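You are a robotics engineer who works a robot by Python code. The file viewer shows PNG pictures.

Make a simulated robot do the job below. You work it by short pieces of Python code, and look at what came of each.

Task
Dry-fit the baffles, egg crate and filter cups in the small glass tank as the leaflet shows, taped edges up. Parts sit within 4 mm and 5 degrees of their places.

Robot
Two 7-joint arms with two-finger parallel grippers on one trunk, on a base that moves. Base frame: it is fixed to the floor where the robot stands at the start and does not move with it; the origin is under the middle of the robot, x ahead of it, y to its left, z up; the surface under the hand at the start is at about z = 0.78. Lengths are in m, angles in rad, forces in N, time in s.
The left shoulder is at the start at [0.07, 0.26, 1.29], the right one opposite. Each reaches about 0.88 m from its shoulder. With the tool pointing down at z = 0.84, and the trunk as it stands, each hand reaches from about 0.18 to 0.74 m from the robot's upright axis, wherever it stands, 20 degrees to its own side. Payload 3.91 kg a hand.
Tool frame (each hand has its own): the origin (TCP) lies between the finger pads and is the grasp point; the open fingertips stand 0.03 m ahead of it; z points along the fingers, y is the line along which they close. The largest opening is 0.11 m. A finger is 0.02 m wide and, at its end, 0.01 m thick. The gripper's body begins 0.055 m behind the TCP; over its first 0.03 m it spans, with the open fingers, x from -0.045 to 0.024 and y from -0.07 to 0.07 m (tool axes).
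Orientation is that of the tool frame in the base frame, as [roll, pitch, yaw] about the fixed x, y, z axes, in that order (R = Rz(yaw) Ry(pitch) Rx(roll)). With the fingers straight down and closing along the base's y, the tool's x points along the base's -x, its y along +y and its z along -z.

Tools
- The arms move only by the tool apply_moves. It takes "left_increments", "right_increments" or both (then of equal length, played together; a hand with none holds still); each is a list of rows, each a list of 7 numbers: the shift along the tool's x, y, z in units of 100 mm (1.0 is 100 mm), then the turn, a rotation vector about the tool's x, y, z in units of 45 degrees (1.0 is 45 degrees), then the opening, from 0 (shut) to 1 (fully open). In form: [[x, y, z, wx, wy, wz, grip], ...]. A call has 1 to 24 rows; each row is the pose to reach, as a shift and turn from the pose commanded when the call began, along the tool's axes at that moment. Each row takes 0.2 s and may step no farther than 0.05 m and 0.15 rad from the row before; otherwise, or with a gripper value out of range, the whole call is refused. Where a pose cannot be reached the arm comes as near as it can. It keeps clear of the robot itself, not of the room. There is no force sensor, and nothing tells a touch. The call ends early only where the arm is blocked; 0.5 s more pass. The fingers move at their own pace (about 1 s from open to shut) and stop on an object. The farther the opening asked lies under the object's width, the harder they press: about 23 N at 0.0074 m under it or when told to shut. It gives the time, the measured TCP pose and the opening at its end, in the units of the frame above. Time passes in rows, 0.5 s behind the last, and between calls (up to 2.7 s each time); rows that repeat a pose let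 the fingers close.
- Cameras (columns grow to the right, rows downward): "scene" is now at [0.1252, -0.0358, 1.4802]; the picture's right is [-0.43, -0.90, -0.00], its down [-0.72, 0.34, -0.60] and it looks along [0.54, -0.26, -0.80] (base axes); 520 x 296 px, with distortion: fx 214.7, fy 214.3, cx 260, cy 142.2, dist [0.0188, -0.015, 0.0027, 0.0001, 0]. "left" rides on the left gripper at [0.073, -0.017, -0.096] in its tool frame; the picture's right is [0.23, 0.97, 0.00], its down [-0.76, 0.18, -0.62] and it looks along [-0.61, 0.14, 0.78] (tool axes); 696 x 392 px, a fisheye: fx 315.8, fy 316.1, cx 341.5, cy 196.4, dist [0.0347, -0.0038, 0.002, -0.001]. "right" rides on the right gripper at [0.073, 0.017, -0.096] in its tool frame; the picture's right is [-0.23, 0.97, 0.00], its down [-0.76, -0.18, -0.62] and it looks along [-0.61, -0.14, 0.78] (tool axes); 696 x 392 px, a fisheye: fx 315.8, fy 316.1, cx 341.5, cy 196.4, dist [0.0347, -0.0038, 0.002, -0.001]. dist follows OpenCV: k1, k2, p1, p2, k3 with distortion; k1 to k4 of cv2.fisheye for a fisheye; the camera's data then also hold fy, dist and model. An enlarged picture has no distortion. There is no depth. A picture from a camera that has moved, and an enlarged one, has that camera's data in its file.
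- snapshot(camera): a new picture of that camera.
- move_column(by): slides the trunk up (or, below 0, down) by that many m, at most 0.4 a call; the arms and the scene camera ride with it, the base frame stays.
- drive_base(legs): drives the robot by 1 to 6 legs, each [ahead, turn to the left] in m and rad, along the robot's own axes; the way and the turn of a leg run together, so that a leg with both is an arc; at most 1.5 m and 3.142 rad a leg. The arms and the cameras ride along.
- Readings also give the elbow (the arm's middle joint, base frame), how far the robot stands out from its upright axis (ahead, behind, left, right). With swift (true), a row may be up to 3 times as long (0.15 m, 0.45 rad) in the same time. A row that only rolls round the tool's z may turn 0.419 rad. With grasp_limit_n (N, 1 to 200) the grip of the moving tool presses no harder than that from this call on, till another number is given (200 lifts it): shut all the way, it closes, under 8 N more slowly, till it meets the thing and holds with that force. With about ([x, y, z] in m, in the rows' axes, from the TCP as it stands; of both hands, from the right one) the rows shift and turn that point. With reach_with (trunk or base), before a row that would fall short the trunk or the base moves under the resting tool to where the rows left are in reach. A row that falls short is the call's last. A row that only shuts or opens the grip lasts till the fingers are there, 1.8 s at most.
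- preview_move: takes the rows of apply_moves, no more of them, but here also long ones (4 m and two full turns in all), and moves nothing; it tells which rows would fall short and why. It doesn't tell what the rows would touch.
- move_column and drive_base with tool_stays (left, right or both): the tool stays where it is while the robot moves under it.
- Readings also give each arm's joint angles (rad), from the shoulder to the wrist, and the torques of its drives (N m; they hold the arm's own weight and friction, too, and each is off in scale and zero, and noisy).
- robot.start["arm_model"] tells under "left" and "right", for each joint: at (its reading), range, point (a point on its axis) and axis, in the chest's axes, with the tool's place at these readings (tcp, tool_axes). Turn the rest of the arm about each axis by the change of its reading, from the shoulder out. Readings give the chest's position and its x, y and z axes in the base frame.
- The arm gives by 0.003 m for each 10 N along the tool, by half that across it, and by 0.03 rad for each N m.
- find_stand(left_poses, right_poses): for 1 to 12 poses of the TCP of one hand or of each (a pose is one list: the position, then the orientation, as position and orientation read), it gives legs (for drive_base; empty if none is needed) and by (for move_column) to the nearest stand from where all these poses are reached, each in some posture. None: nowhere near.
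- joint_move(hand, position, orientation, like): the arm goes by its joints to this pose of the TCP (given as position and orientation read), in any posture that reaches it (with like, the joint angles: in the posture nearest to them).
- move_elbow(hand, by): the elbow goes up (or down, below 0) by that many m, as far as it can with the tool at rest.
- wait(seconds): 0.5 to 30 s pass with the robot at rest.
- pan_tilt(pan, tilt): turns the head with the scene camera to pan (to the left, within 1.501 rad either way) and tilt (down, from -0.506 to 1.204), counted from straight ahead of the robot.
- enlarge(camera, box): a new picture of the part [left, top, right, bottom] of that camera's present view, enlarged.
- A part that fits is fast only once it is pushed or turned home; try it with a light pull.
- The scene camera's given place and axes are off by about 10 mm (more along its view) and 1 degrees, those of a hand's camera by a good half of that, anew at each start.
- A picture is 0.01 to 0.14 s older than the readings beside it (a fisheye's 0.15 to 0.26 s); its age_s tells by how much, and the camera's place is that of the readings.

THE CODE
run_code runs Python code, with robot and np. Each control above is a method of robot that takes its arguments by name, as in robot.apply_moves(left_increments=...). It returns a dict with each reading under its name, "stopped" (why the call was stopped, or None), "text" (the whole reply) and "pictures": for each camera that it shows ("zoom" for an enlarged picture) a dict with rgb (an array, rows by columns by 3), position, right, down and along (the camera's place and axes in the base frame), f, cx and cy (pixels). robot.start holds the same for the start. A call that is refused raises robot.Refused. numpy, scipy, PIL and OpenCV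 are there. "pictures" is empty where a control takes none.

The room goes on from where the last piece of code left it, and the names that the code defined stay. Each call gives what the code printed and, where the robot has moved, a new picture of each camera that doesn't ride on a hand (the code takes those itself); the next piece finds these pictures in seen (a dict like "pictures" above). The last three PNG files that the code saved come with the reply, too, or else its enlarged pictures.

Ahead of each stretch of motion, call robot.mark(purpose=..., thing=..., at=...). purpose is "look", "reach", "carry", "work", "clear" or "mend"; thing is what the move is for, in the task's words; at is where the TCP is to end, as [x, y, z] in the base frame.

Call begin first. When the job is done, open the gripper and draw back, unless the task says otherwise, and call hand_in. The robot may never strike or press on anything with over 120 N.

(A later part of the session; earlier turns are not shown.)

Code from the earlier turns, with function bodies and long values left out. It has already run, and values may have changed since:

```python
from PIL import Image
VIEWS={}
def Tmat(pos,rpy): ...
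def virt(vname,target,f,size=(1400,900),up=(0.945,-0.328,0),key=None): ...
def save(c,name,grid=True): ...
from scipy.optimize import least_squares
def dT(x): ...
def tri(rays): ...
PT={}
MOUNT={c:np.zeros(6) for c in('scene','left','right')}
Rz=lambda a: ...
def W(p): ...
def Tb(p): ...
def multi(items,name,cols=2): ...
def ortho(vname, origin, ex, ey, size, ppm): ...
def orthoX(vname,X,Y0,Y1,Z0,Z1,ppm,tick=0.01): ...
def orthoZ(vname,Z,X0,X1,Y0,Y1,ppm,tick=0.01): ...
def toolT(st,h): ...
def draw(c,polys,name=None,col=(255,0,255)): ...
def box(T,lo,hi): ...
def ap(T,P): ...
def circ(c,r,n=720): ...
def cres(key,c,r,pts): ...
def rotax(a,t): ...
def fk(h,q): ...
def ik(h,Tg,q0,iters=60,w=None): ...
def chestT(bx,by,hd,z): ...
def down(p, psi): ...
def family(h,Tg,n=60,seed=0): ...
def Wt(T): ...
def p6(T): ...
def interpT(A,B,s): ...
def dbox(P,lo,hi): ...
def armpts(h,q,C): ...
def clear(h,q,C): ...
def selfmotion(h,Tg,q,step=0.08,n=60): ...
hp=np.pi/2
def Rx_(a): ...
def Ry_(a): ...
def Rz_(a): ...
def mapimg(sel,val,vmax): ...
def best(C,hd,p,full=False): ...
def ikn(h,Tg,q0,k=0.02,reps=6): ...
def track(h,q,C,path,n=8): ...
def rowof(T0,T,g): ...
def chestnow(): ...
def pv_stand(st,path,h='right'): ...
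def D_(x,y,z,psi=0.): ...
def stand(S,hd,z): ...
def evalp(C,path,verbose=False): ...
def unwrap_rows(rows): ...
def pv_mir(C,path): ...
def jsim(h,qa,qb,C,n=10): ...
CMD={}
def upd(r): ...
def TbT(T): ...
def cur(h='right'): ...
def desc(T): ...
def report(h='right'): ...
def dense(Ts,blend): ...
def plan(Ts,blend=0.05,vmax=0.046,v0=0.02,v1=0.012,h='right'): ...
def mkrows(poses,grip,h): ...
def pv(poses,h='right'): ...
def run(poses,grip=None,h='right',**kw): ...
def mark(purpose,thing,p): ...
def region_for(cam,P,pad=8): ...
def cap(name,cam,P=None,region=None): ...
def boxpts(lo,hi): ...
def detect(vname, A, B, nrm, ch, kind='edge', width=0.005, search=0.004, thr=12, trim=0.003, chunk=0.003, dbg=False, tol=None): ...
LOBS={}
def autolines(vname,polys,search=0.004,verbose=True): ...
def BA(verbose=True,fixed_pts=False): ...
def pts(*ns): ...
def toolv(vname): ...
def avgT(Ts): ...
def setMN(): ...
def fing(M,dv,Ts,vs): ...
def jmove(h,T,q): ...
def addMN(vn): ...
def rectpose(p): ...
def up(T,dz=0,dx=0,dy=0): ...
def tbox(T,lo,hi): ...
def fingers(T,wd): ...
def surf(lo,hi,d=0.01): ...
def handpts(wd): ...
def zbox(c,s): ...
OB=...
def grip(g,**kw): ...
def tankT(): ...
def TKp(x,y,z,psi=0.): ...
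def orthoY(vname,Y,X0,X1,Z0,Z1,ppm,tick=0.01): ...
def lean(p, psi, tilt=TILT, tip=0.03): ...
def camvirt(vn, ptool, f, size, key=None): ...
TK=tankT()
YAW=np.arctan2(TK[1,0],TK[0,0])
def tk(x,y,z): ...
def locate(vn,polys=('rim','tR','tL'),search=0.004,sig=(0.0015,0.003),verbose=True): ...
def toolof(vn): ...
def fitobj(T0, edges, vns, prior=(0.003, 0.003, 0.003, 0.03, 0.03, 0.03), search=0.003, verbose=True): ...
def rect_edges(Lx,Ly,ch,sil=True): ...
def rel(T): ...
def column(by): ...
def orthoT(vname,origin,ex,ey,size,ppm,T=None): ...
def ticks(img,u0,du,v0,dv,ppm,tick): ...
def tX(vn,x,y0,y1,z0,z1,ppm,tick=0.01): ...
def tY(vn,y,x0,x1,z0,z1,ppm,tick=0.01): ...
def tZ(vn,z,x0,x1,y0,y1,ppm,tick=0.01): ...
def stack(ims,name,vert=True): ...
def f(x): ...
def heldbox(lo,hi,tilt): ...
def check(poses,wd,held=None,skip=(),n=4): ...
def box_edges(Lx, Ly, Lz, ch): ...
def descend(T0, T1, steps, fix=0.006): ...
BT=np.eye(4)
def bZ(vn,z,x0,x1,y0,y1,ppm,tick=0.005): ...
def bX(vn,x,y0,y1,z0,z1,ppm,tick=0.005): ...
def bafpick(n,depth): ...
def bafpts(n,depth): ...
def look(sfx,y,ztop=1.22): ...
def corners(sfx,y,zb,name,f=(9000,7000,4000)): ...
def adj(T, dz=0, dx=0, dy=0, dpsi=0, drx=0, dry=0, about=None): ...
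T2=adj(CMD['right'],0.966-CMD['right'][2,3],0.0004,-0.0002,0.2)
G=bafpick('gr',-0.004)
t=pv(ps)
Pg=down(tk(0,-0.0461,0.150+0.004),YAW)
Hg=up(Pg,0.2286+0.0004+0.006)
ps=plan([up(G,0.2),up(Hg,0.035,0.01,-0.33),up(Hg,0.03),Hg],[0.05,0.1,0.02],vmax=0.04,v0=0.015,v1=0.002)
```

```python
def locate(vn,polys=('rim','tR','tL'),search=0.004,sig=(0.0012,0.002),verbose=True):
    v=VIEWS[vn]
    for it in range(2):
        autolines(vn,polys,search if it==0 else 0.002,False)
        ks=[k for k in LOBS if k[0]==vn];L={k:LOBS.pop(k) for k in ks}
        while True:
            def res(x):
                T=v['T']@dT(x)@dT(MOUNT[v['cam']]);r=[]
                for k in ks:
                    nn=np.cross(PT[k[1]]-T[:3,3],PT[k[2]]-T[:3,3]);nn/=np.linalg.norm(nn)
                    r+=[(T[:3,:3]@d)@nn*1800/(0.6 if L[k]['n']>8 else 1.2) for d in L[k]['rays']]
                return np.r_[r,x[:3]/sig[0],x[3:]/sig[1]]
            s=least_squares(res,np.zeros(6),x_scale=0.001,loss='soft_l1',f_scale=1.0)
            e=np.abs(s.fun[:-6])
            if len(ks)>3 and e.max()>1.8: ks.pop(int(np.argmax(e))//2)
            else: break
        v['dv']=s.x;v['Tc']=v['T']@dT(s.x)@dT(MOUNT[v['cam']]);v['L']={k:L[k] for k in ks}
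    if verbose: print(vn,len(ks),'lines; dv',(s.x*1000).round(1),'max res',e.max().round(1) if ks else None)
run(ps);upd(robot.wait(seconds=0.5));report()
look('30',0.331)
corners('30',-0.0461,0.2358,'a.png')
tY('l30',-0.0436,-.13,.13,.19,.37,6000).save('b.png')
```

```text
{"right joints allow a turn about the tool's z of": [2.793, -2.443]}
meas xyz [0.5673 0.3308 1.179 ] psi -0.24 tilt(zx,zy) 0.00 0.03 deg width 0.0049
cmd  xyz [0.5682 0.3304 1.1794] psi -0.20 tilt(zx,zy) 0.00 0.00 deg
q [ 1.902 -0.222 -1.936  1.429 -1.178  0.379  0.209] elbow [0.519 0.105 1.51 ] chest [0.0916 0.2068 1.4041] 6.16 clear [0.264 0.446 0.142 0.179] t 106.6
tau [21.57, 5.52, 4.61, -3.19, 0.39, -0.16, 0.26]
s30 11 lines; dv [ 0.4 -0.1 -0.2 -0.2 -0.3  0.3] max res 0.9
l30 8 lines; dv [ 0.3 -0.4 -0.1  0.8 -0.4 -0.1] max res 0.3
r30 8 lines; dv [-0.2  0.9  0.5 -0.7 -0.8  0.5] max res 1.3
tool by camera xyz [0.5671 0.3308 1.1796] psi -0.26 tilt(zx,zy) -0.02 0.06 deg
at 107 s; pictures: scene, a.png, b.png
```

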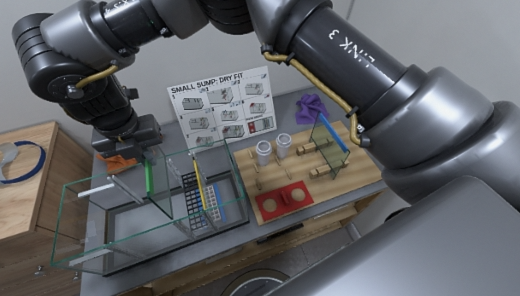

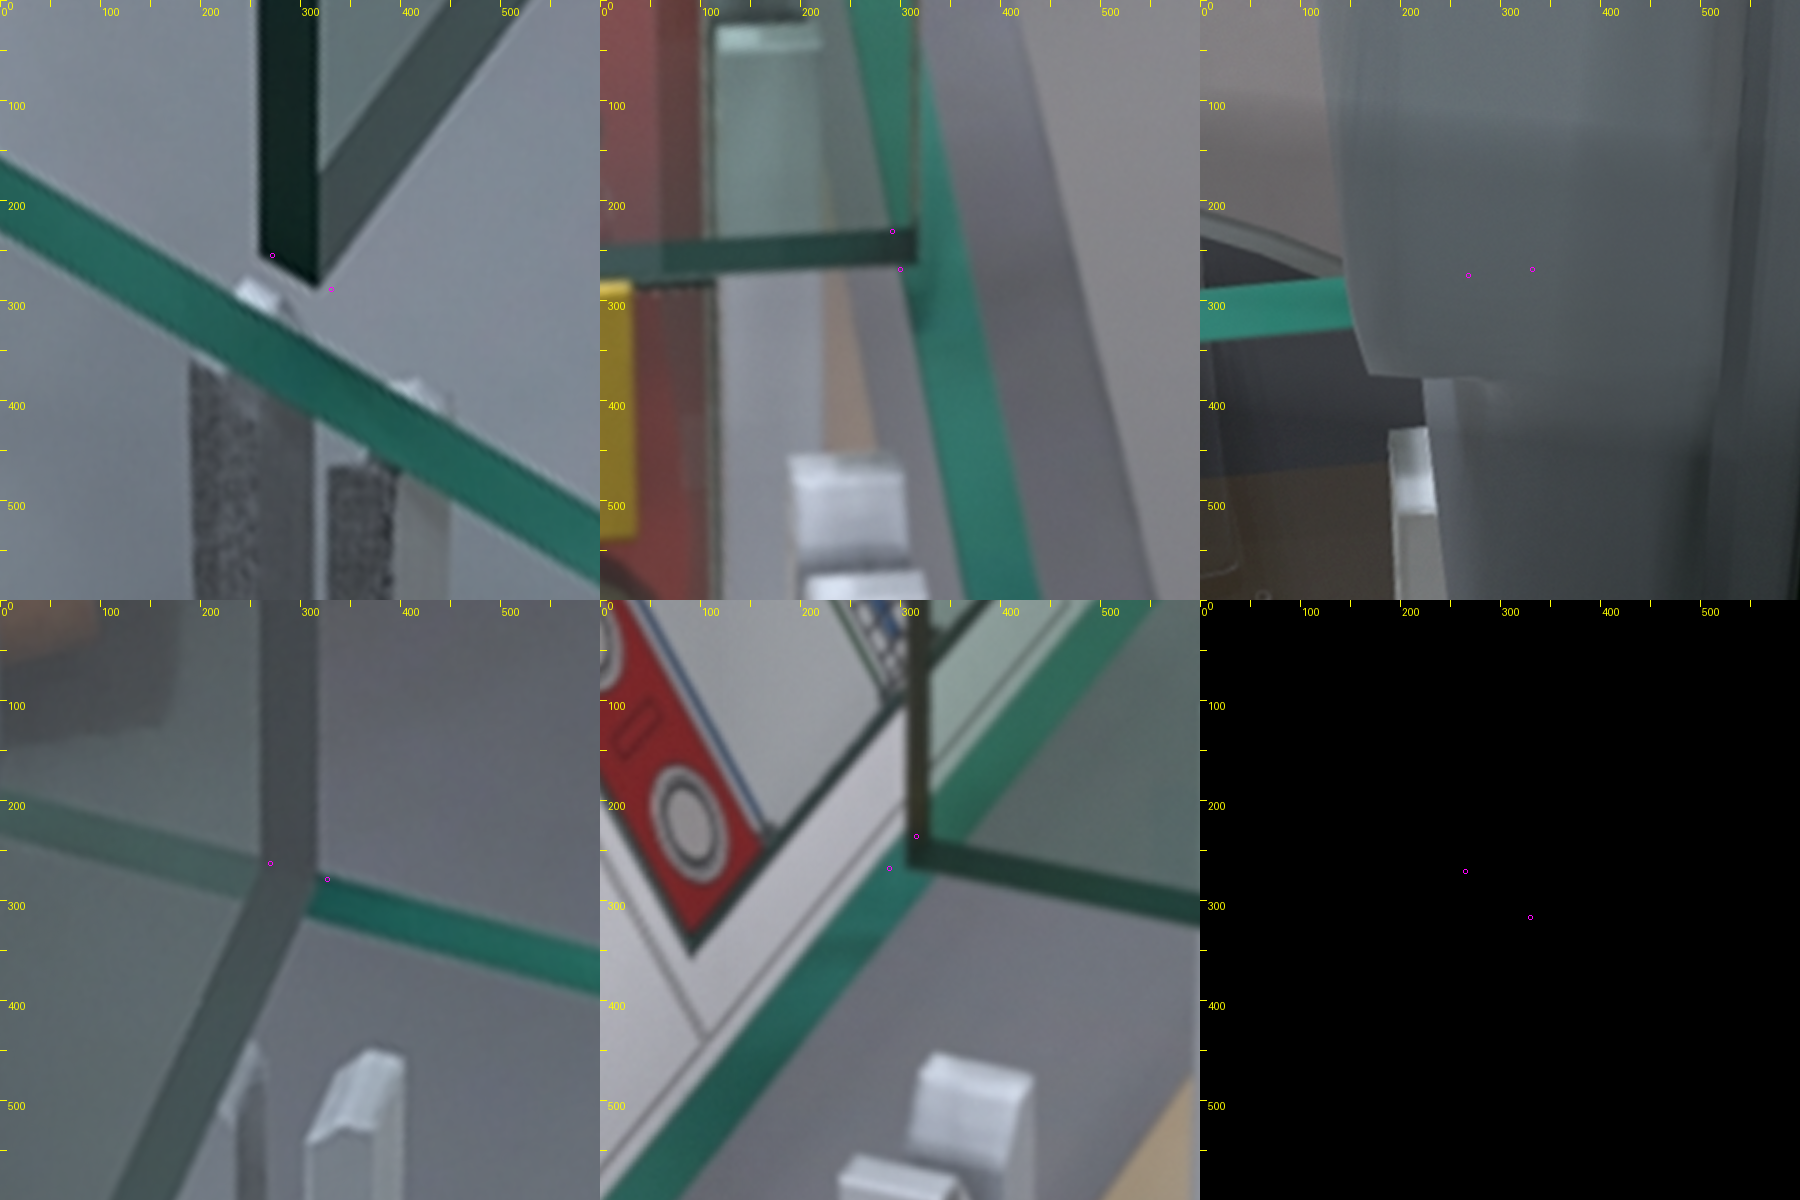

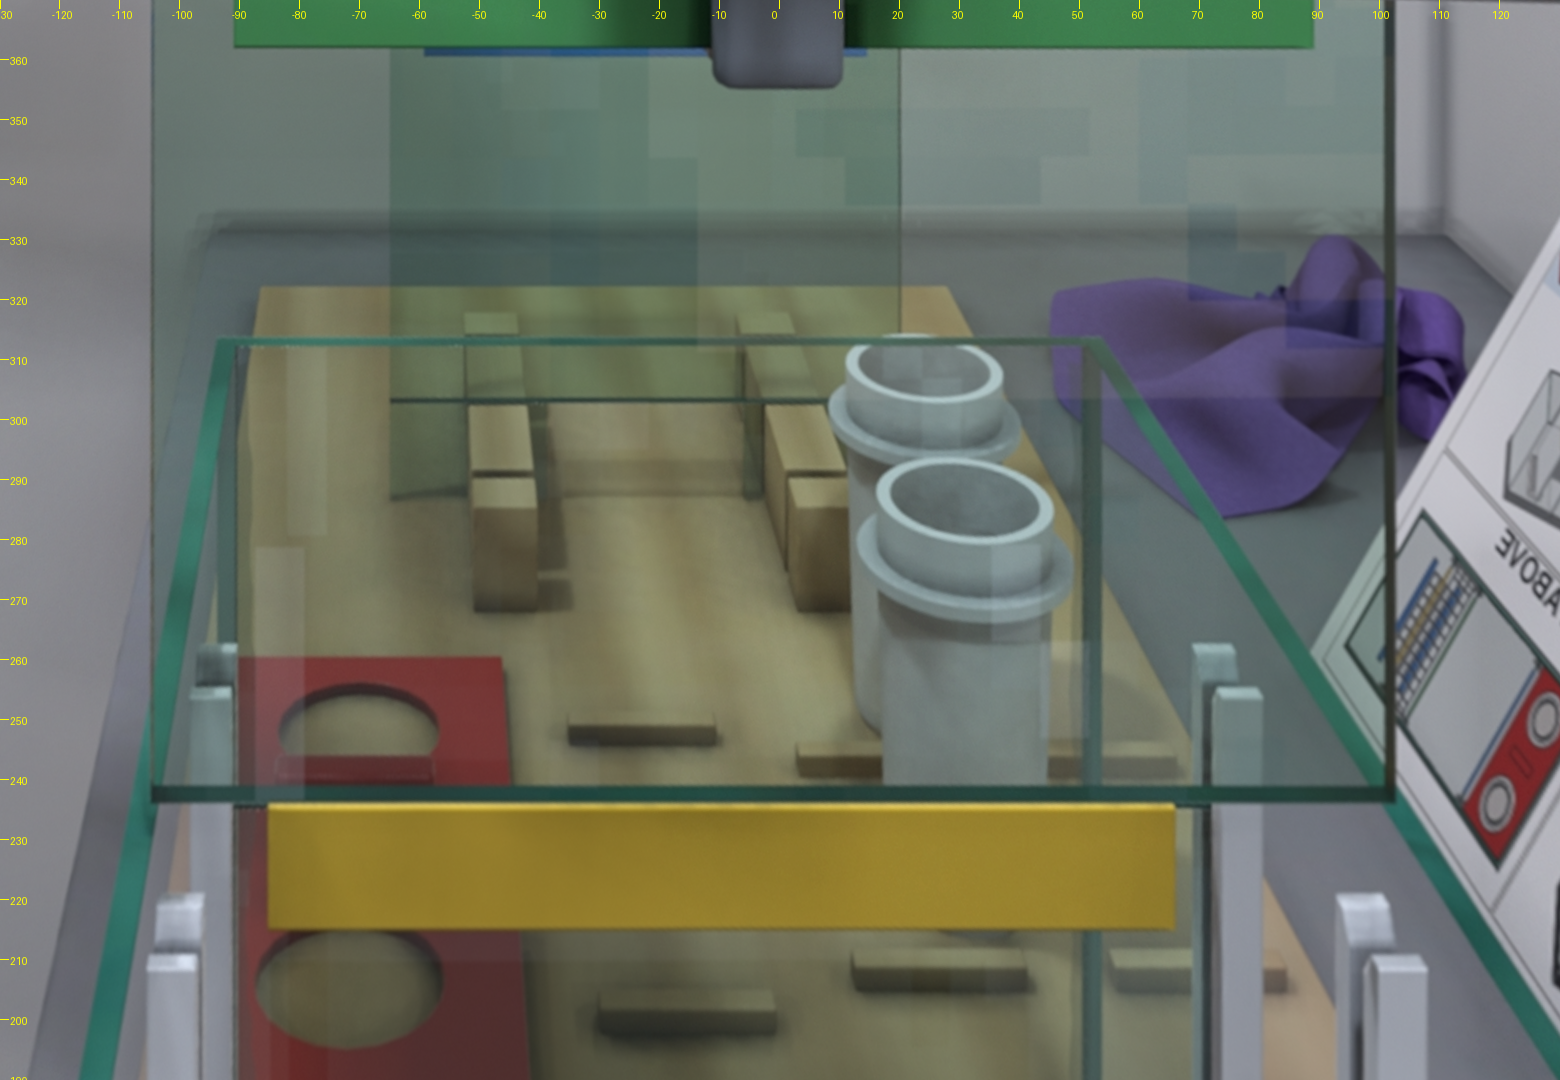

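```python
T1=adj(CMD['right'],-0.034,0.0011,-0.0005,0.03)
ps=descend(CMD['right'],T1,[2,3,4,6,6,6,5,2],fix=0.002);run(ps);report()
look('31',0.331)
corners('31',-0.0461,0.202,'a.png')
tY('l31',-0.0436,-.13,.13,.17,.37,6000).save('b.png')
```

```text
{"right joints allow a turn about the tool's z of": [2.793, -2.443]}
meas xyz [0.5691 0.3292 1.1452] psi -0.13 tilt(zx,zy) 0.00 0.03 deg width 0.0049
cmd  xyz [0.5693 0.3299 1.1454] psi -0.17 tilt(zx,zy) 0.00 0.00 deg
q [ 1.836 -0.229 -1.972  1.415 -1.15   0.325  0.202] elbow [0.528 0.107 1.487] chest [0.0914 0.207  1.4041] 6.16 clear [0.231 0.446 0.146 0.172] t 108.8
tau [22.28, 5.42, 5.31, -3.09, 0.36, -0.04, 0.24]
s31 11 lines; dv [ 0.4 -0.  -0.1 -0.2 -0.2  0.3] max res 0.9
l31 8 lines; dv [ 0.5 -0.3  0.1  0.9 -0.4 -0.3] max res 0.3
r31 7 lines; dv [ 0.6  0.9  0.2 -0.2  0.6 -1.7] max res 0.3
tool by camera xyz [0.5685 0.3304 1.1447] psi -0.24 tilt(zx,zy) 0.02 0.04 deg
at 109 s; pictures: scene, a.png, b.png
```

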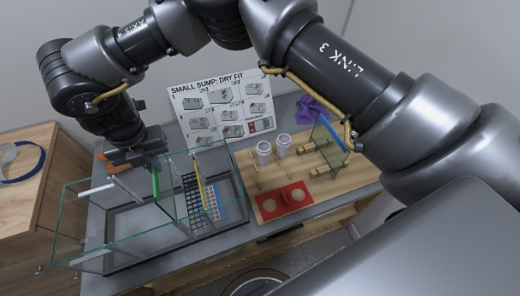

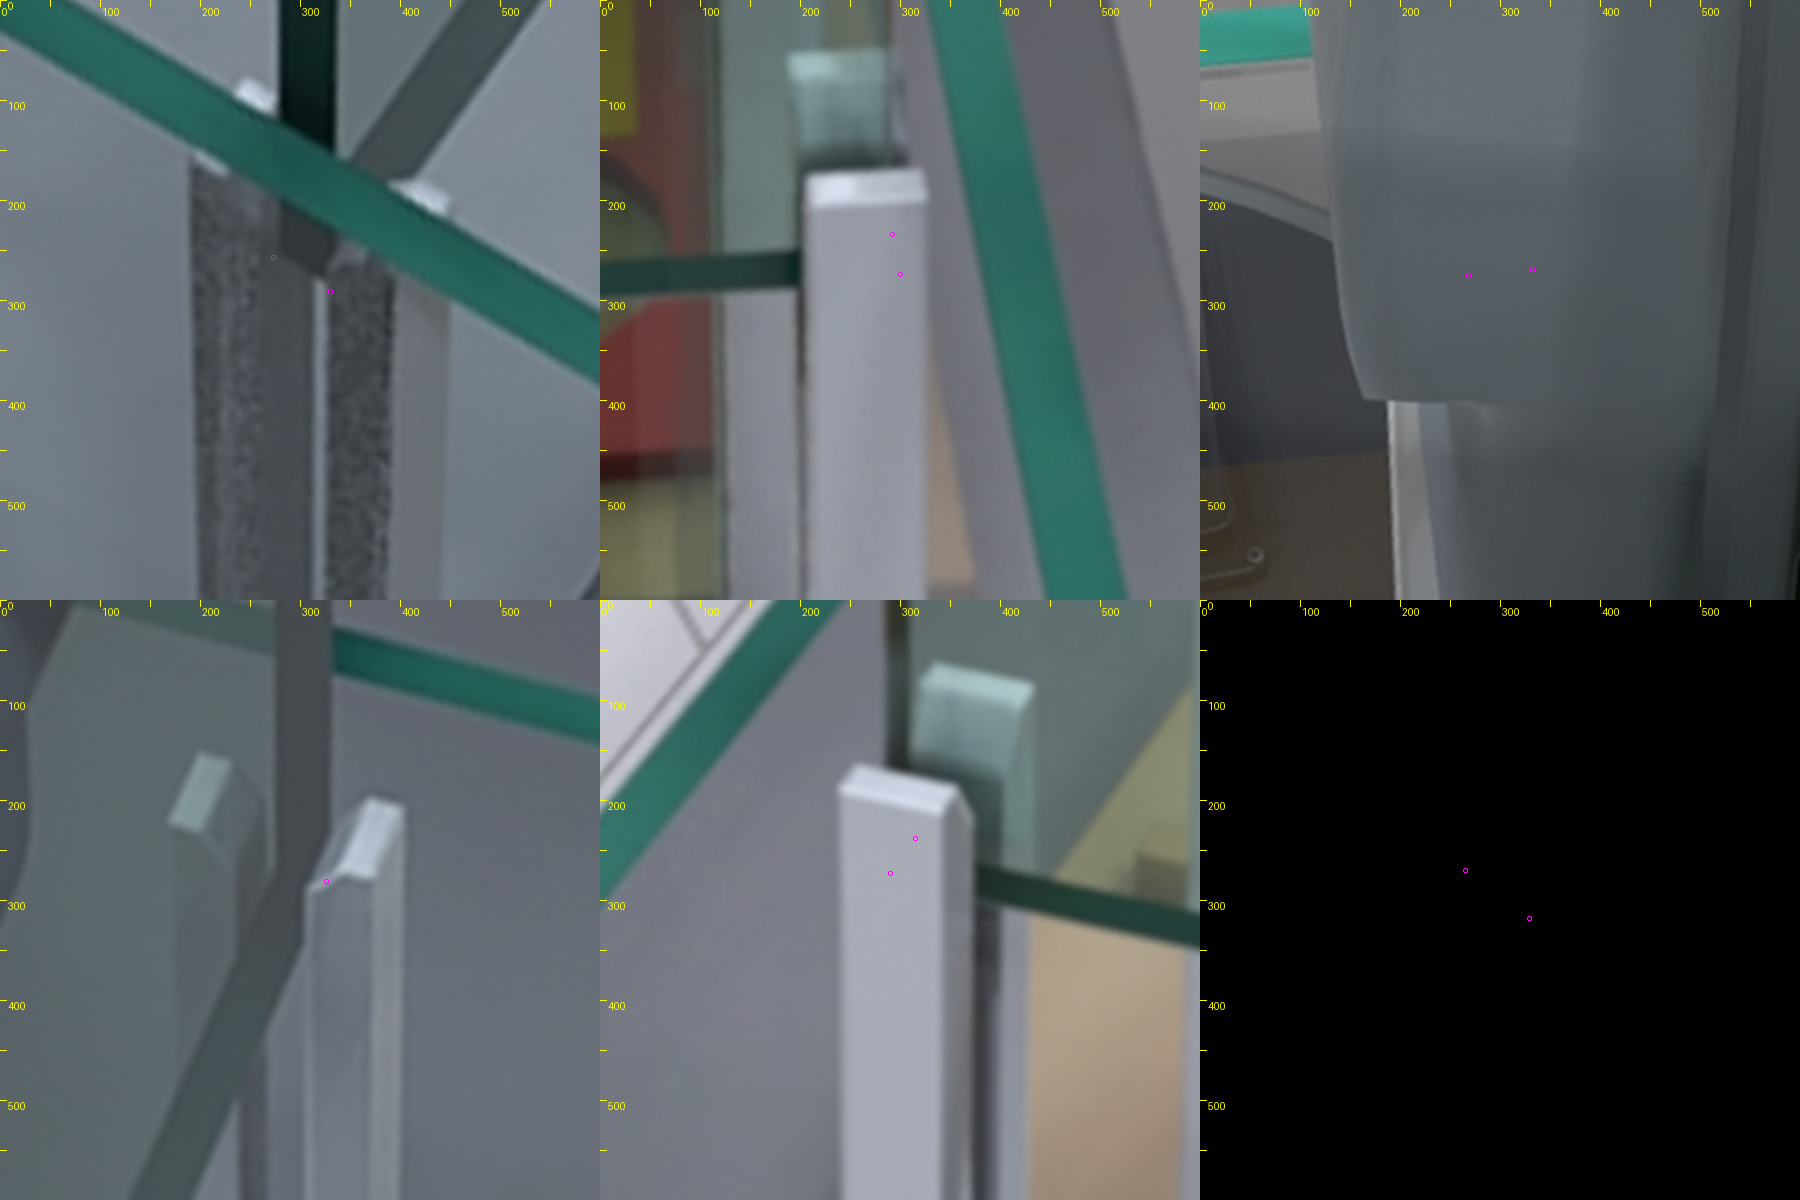

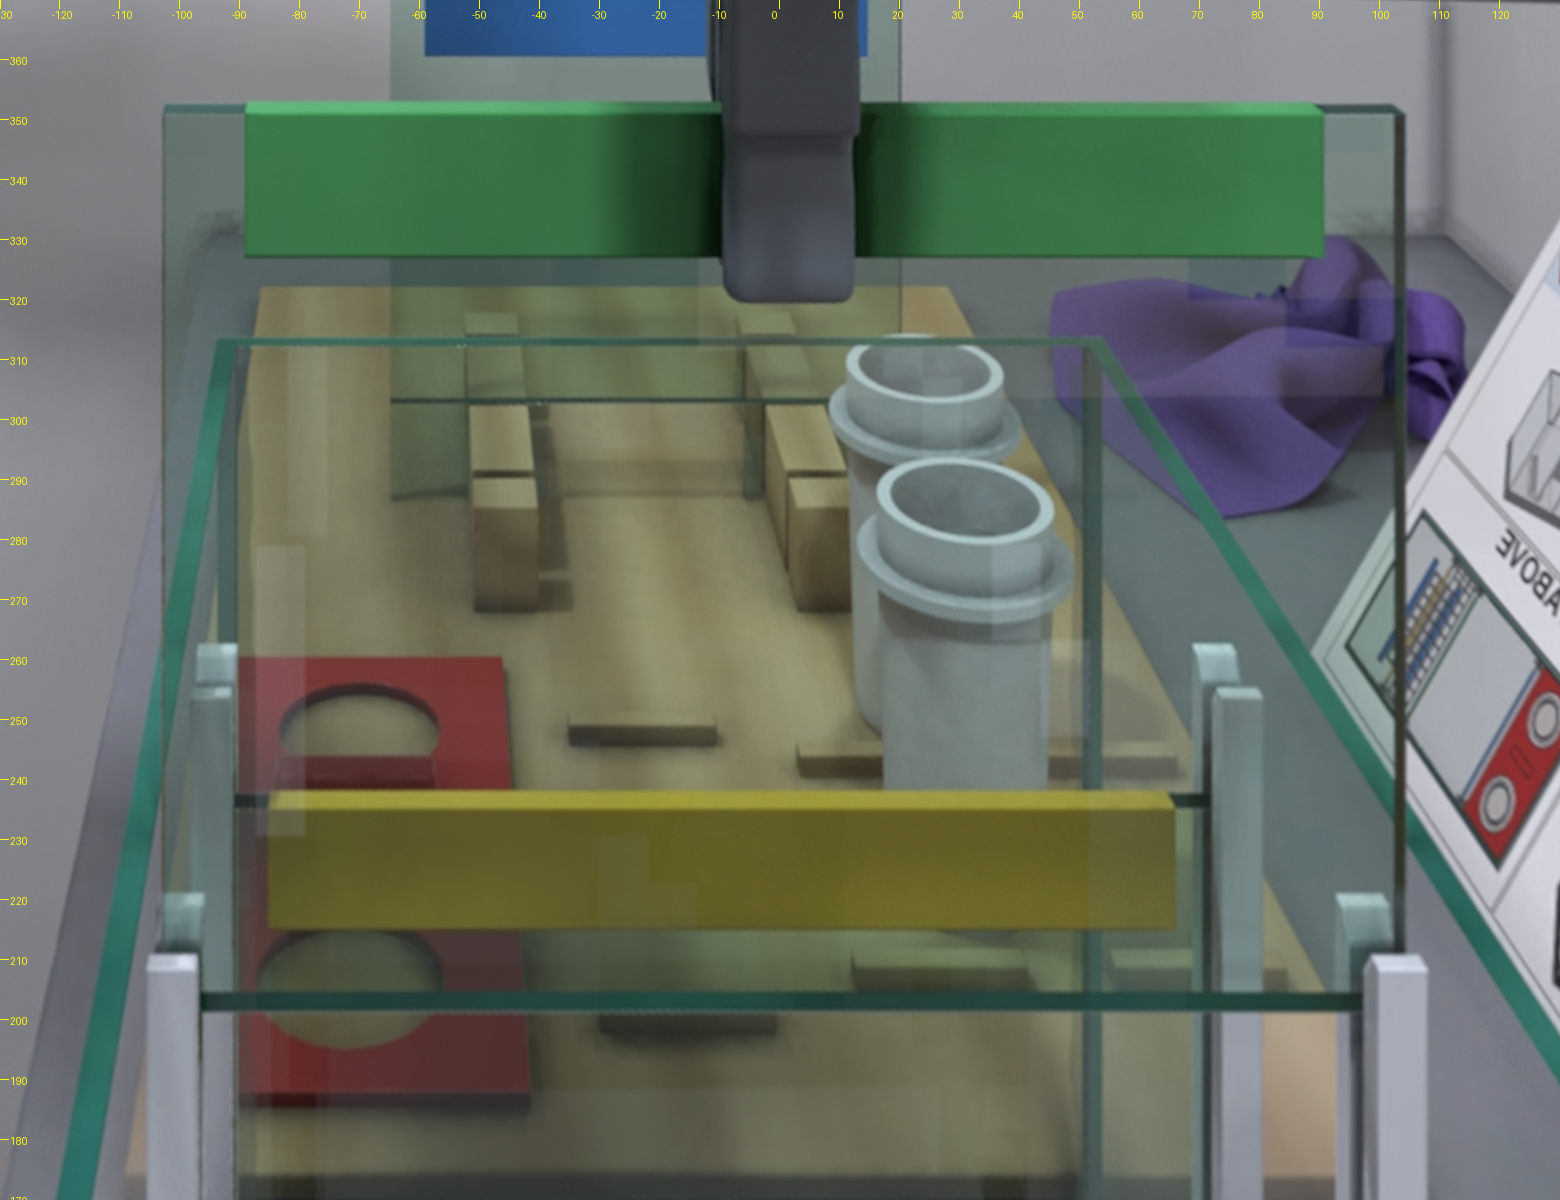

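```python
T2=adj(CMD['right'],0.9428-CMD['right'][2,3],-0.0005,0.0001,0)
ps=descend(CMD['right'],T2,[8,15,22,24,24,24,24,22,17,11,6,3,1.5],fix=0.02);t=pv(ps);print(t)
if t.startswith('every'):
    run(ps);report()
    cap('l32','left',boxpts((.45,.14,.79),(.69,.5,1.04)));locate('l32')
    tY('l32',-0.0436,-.13,.13,-.02,.30,4000).save('b.png')
```

```text
every row is in reach
{"right joints allow a turn about the tool's z of": [3.491, -3.142]}
meas xyz [0.5672 0.3295 0.9435] psi -0.24 tilt(zx,zy) 0.11 0.03 deg width 0.0049
cmd  xyz [0.5688 0.33   0.9428] psi -0.17 tilt(zx,zy) 0.00 0.00 deg
q [ 1.37  -0.3   -2.094  1.045 -1.075  0.054 -0.049] elbow [0.515 0.131 1.319] chest [0.0914 0.207  1.4038] 6.16 clear [0.072 0.446 0.159 0.101] t 111.8
tau [21.22, -3.4, 4.06, -1.65, 0.37, -0.09, 0.24]
l32 8 lines; dv [ 0.3 -0.3  0.1  0.8 -0.  -0. ] max res 0.3
at 112 s; pictures: scene, b.png
```

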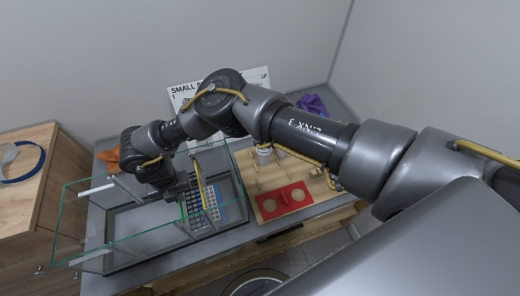

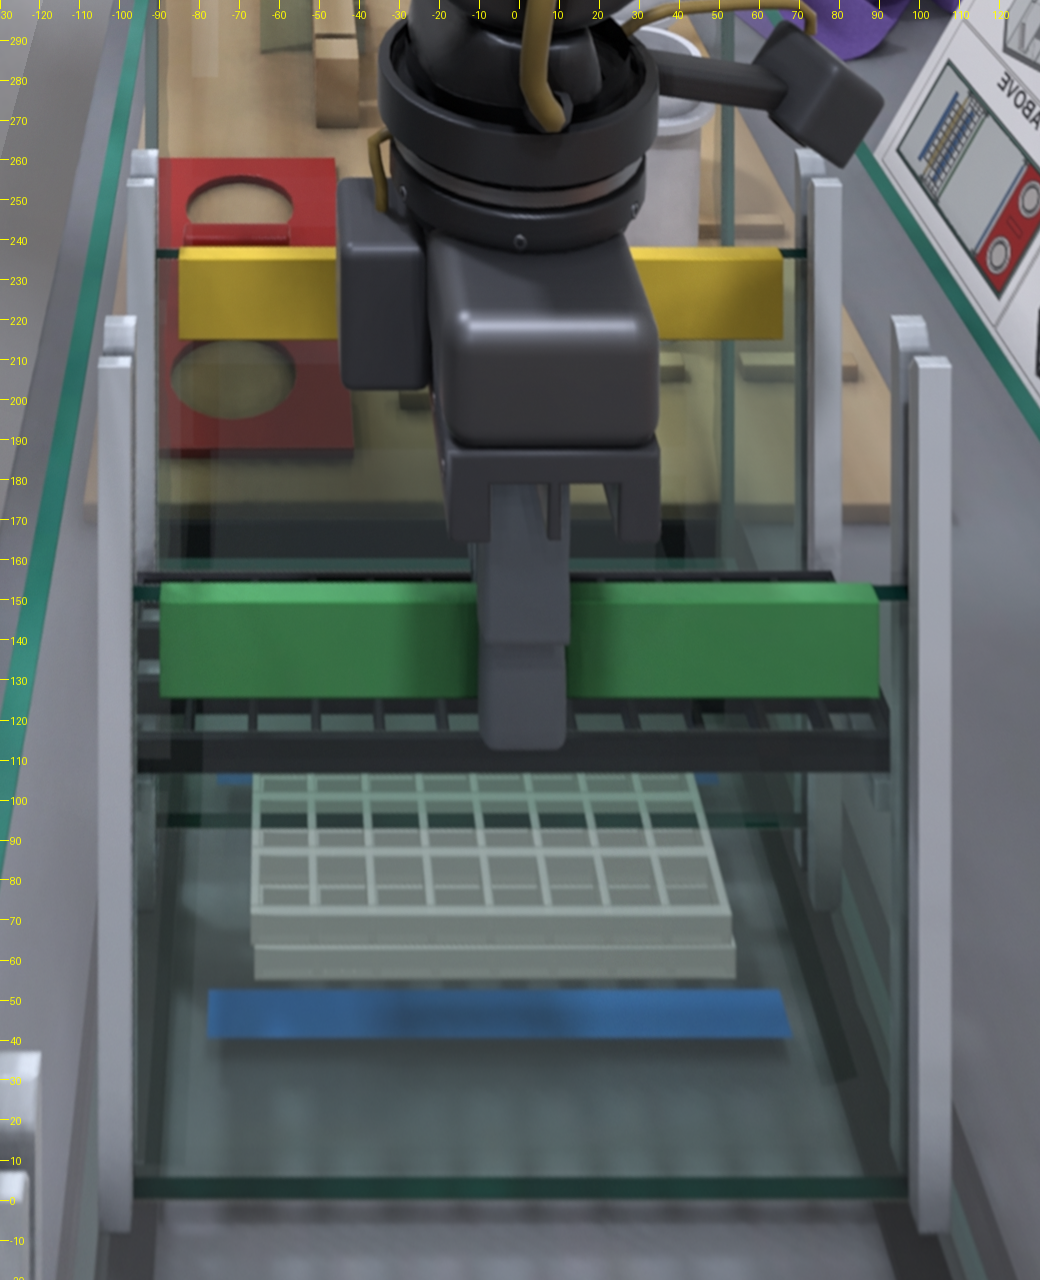

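```python
ticks(orthoT('l31',(-.13,0.0027,.22),(1,0,0),(0,0,-1),(1040,960),4000,BT),-.13,1,.22,-1,4000,0.01).save('a.png')
cap('l33','left',region=(480,0,696,200))
multi([virt('l1',W((0.75,1.0,0.95)),1100,(900,800),up=(0,0,1),key='l1d'),virt('s1',W((0.75,1.0,0.95)),1100,(900,800),up=(0,0,1),key='s1d')],'b.png')
def pv2(C,path,first):
    M=TbT(chestnow())@np.linalg.inv(C);Ts=first+[M@T for n,T in path]
    return robot.preview_move(right_increments=mkrows(Ts,None,'right')[0])['text'].replace('right hand would fall short','')[:110]
PC1=[('a',D_(0.6,-0.243,1.09)),('bl',D_(0.6,-0.243,0.98)),('a',D_(0.6,-0.243,1.12)),('a',D_(0.59,0.0,1.24)),('a',D_(0.568,0.499,1.24)),('a',D_(0.568,0.499,0.98)),('a',D_(0.568,0.499,1.09))]
PC2=[('a',D_(0.53,0.1,1.09)),('a',D_(0.488,-0.018,1.0)),('red',D_(0.488,-0.018,0.825)),('a',D_(0.51,-0.018,1.08)),('a',D_(0.569,0.56,1.08,hp)),('a',D_(0.569,0.56,1.0,hp)),('a',D_(0.569,0.56,1.09,hp))]
PC3=[('a',D_(0.682,-0.095,1.06)),('a',D_(0.682,-0.095,0.921)),('a',D_(0.67,-0.05,1.17)),('a',D_(0.629,0.56,1.17)),('a',D_(0.629,0.56,1.0)),('a',D_(0.629,0.56,1.09)),('a',D_(0.676,0,1.06)),('a',D_(0.676,0,0.921)),('a',D_(0.66,0,1.17)),('a',D_(0.509,0.56,1.17)),('a',D_(0.509,0.56,1.0))]
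first=[up(CMD['right'],0.17)]
for S,hd in[((0.19,0.17),12),((0.2,0.17),15),((0.2,0.19),12),((0.19,0.2),15),((0.21,0.17),18),((0.18,0.2),8)]:
    C=stand(S,hd,1.405);print(S,hd,C[:2,3]);print('  ',pv2(C,PC1+PC2,first));print('  ',pv2(C,PC3,first));print('  ',evalp(C,PC1+PC2+PC3))
```

```text
(0.19, 0.17) 12 [0.0675 0.4098]
Traceback (most recent call last):
  File "code78", line 13, in <module>
    C=stand(S,hd,1.405);print(S,hd,C[:2,3]);print('  ',pv2(C,PC1+PC2,first));print('  ',pv2(C,PC3,first));print('  ',evalp(C,PC1+PC2+PC3))
                                                       ~~~^^^^^^^^^^^^^^^^^
  File "code78", line 7, in pv2
    return robot.preview_move(right_increments=mkrows(Ts,None,'right')[0])['text'].replace('right hand would fall short','')[:110]
           ~~~~~~~~~~~~~~~~~~^^^^^^^^^^^^^^^^^^^^^^^^^^^^^^^^^^^^^^^^^^^^^
Refused: row 14 goes too far
at 112 s; pictures: scene, a.png, b.png
```

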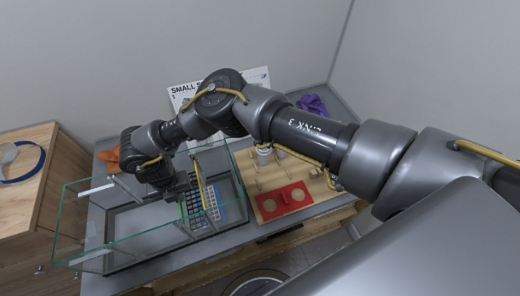

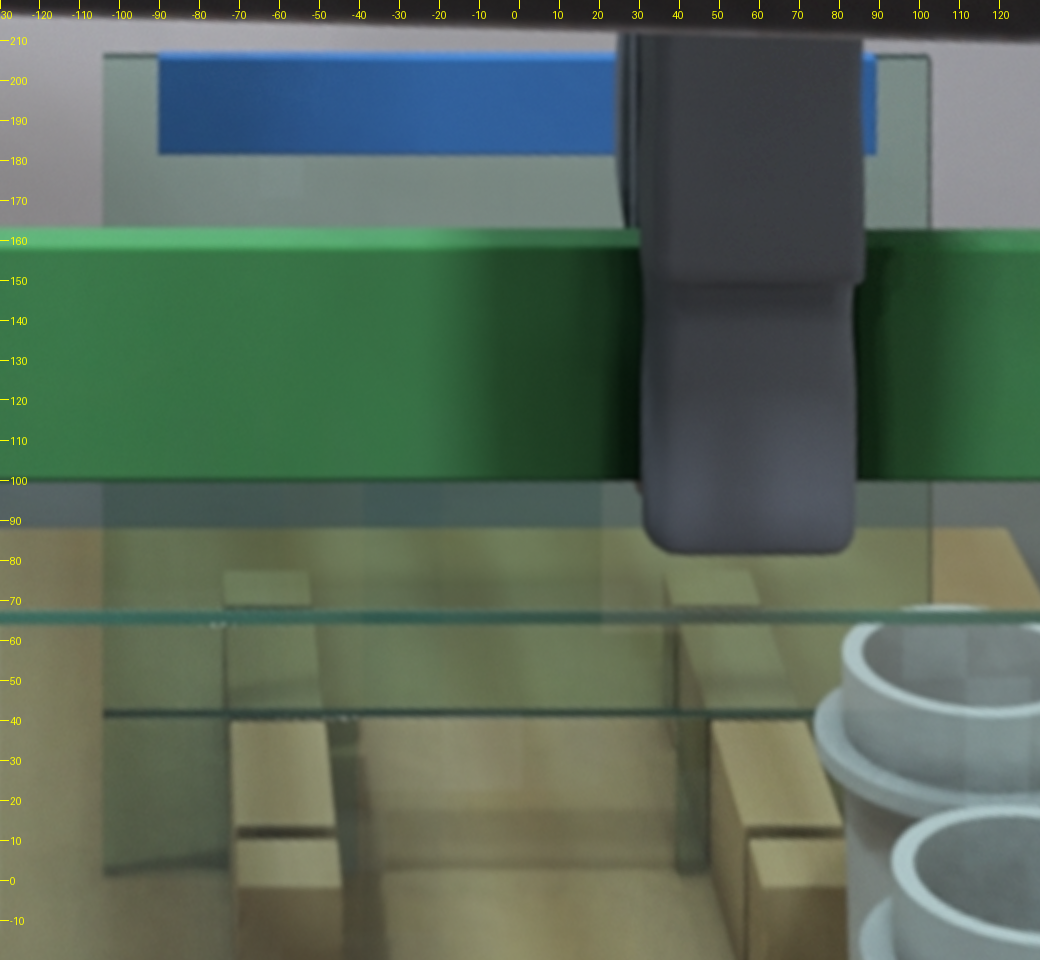

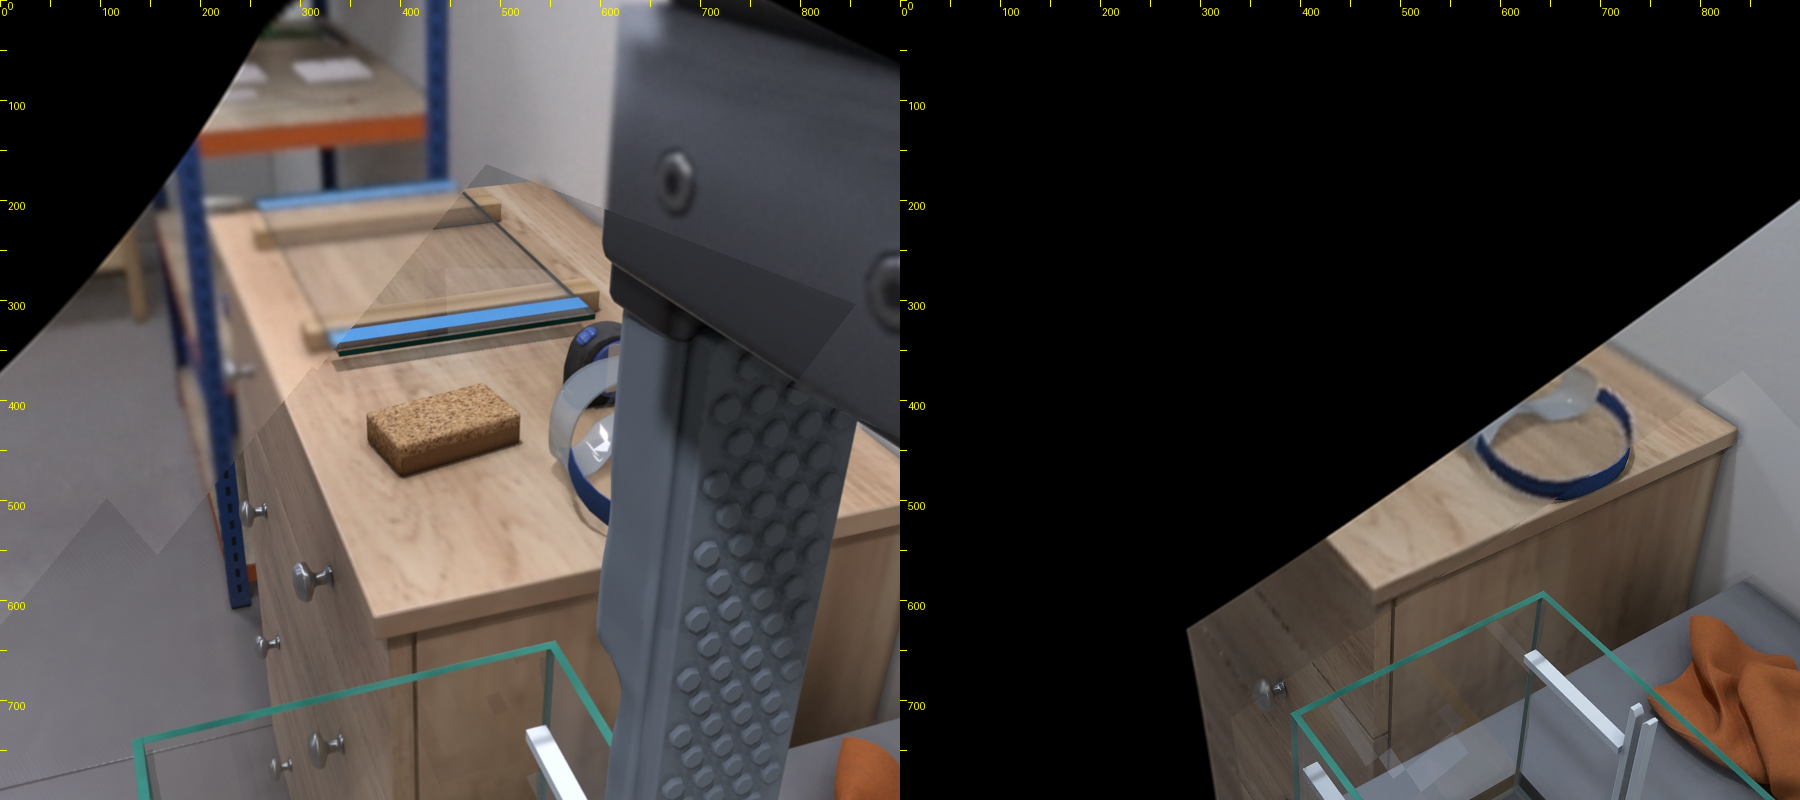

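```python
for S,hd in[((0.19,0.17),12),((0.2,0.17),15),((0.2,0.19),12),((0.19,0.2),15),((0.21,0.17),18),((0.18,0.2),8)]:
    C=stand(S,hd,1.405);print(S,hd,C[:2,3]);print('  ',pv2(C,PC1,first),'|',pv2(C,PC2,first),'|',pv2(C,PC3[:6],first),'|',pv2(C,PC3[6:],first));print('  ',evalp(C,PC1+PC2+PC3))
Image.new('RGB',(8,8)).save('a.png')
```

```text
(0.19, 0.17) 12 [0.0675 0.4098]
   every row is in reach | every row is in reach | every row is in reach | every row is in reach
   [0.21 0.26 0.14 0.03 0.19 0.35 0.36 0.27 0.27 0.47 0.11 0.21 0.19 0.2  0.31 0.35 0.16 0.18 0.12 0.13 0.32 0.35 0.18 0.22 0.2 ]
(0.2, 0.17) 15 [0.0651 0.403 ]
   : row 5, 6 (row 5: joint 3, 5 at its end (1 is at the shoulder); short by 0.182 m and 0.0 rad; another posture | every row is in reach | every row is in reach | every row is in reach
   [ 0.18  0.23  0.11 -0.1   0.15  0.4   0.39  0.25  0.25  0.5   0.09  0.12  0.24  0.25  0.3   0.34  0.16  0.21  0.19  0.2   0.31  0.35  0.18  0.23  0.24]
(0.2, 0.19) 12 [0.0775 0.4298]
   every row is in reach | every row is in reach | every row is in reach | every row is in reach
   [ 0.21  0.26  0.14 -0.02  0.14  0.4   0.39  0.25  0.25  0.49  0.09  0.14  0.25  0.25  0.3   0.35  0.16  0.22  0.21  0.22  0.31  0.35  0.16  0.23  0.24]
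(0.19, 0.2) 15 [0.0551 0.433 ]
   : row 5, 6 (row 5: joint 3, 5 at its end (1 is at the shoulder); short by 0.158 m and 0.0 rad; another posture | every row is in reach | every row is in reach | every row is in reach
   [ 0.21  0.26  0.14 -0.06  0.13  0.41  0.4   0.23  0.23  0.51  0.09  0.2   0.32  0.33  0.3   0.35  0.15  0.19  0.28  0.29  0.31  0.35  0.16  0.21  0.32]
(0.21, 0.17) 18 [0.0631 0.3956]
   : row 5, 6 (row 5: joint 3, 5 at its end (1 is at the shoulder); short by 0.249 m and 0.0 rad; another posture | every row is in reach | every row is in reach | every row is in reach
   [ 0.13  0.21 -0.11 -0.12  0.13  0.41  0.4   0.23  0.23  0.51  0.11  0.15  0.29  0.3   0.28  0.33  0.12  0.19  0.25  0.27  0.3   0.34  0.14  0.21  0.28]
(0.18, 0.2) 8 [0.0745 0.4477]
   every row is in reach | every row is in reach | every row is in reach | every row is in reach
   [0.24 0.28 0.19 0.07 0.18 0.36 0.37 0.27 0.28 0.47 0.14 0.22 0.21 0.21 0.32 0.35 0.17 0.19 0.15 0.16 0.33 0.36 0.19 0.24 0.21]
at 112 s; pictures: scene, a.png
```

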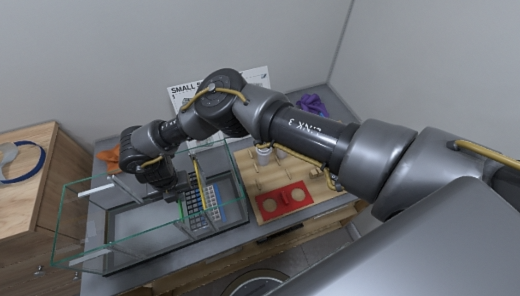

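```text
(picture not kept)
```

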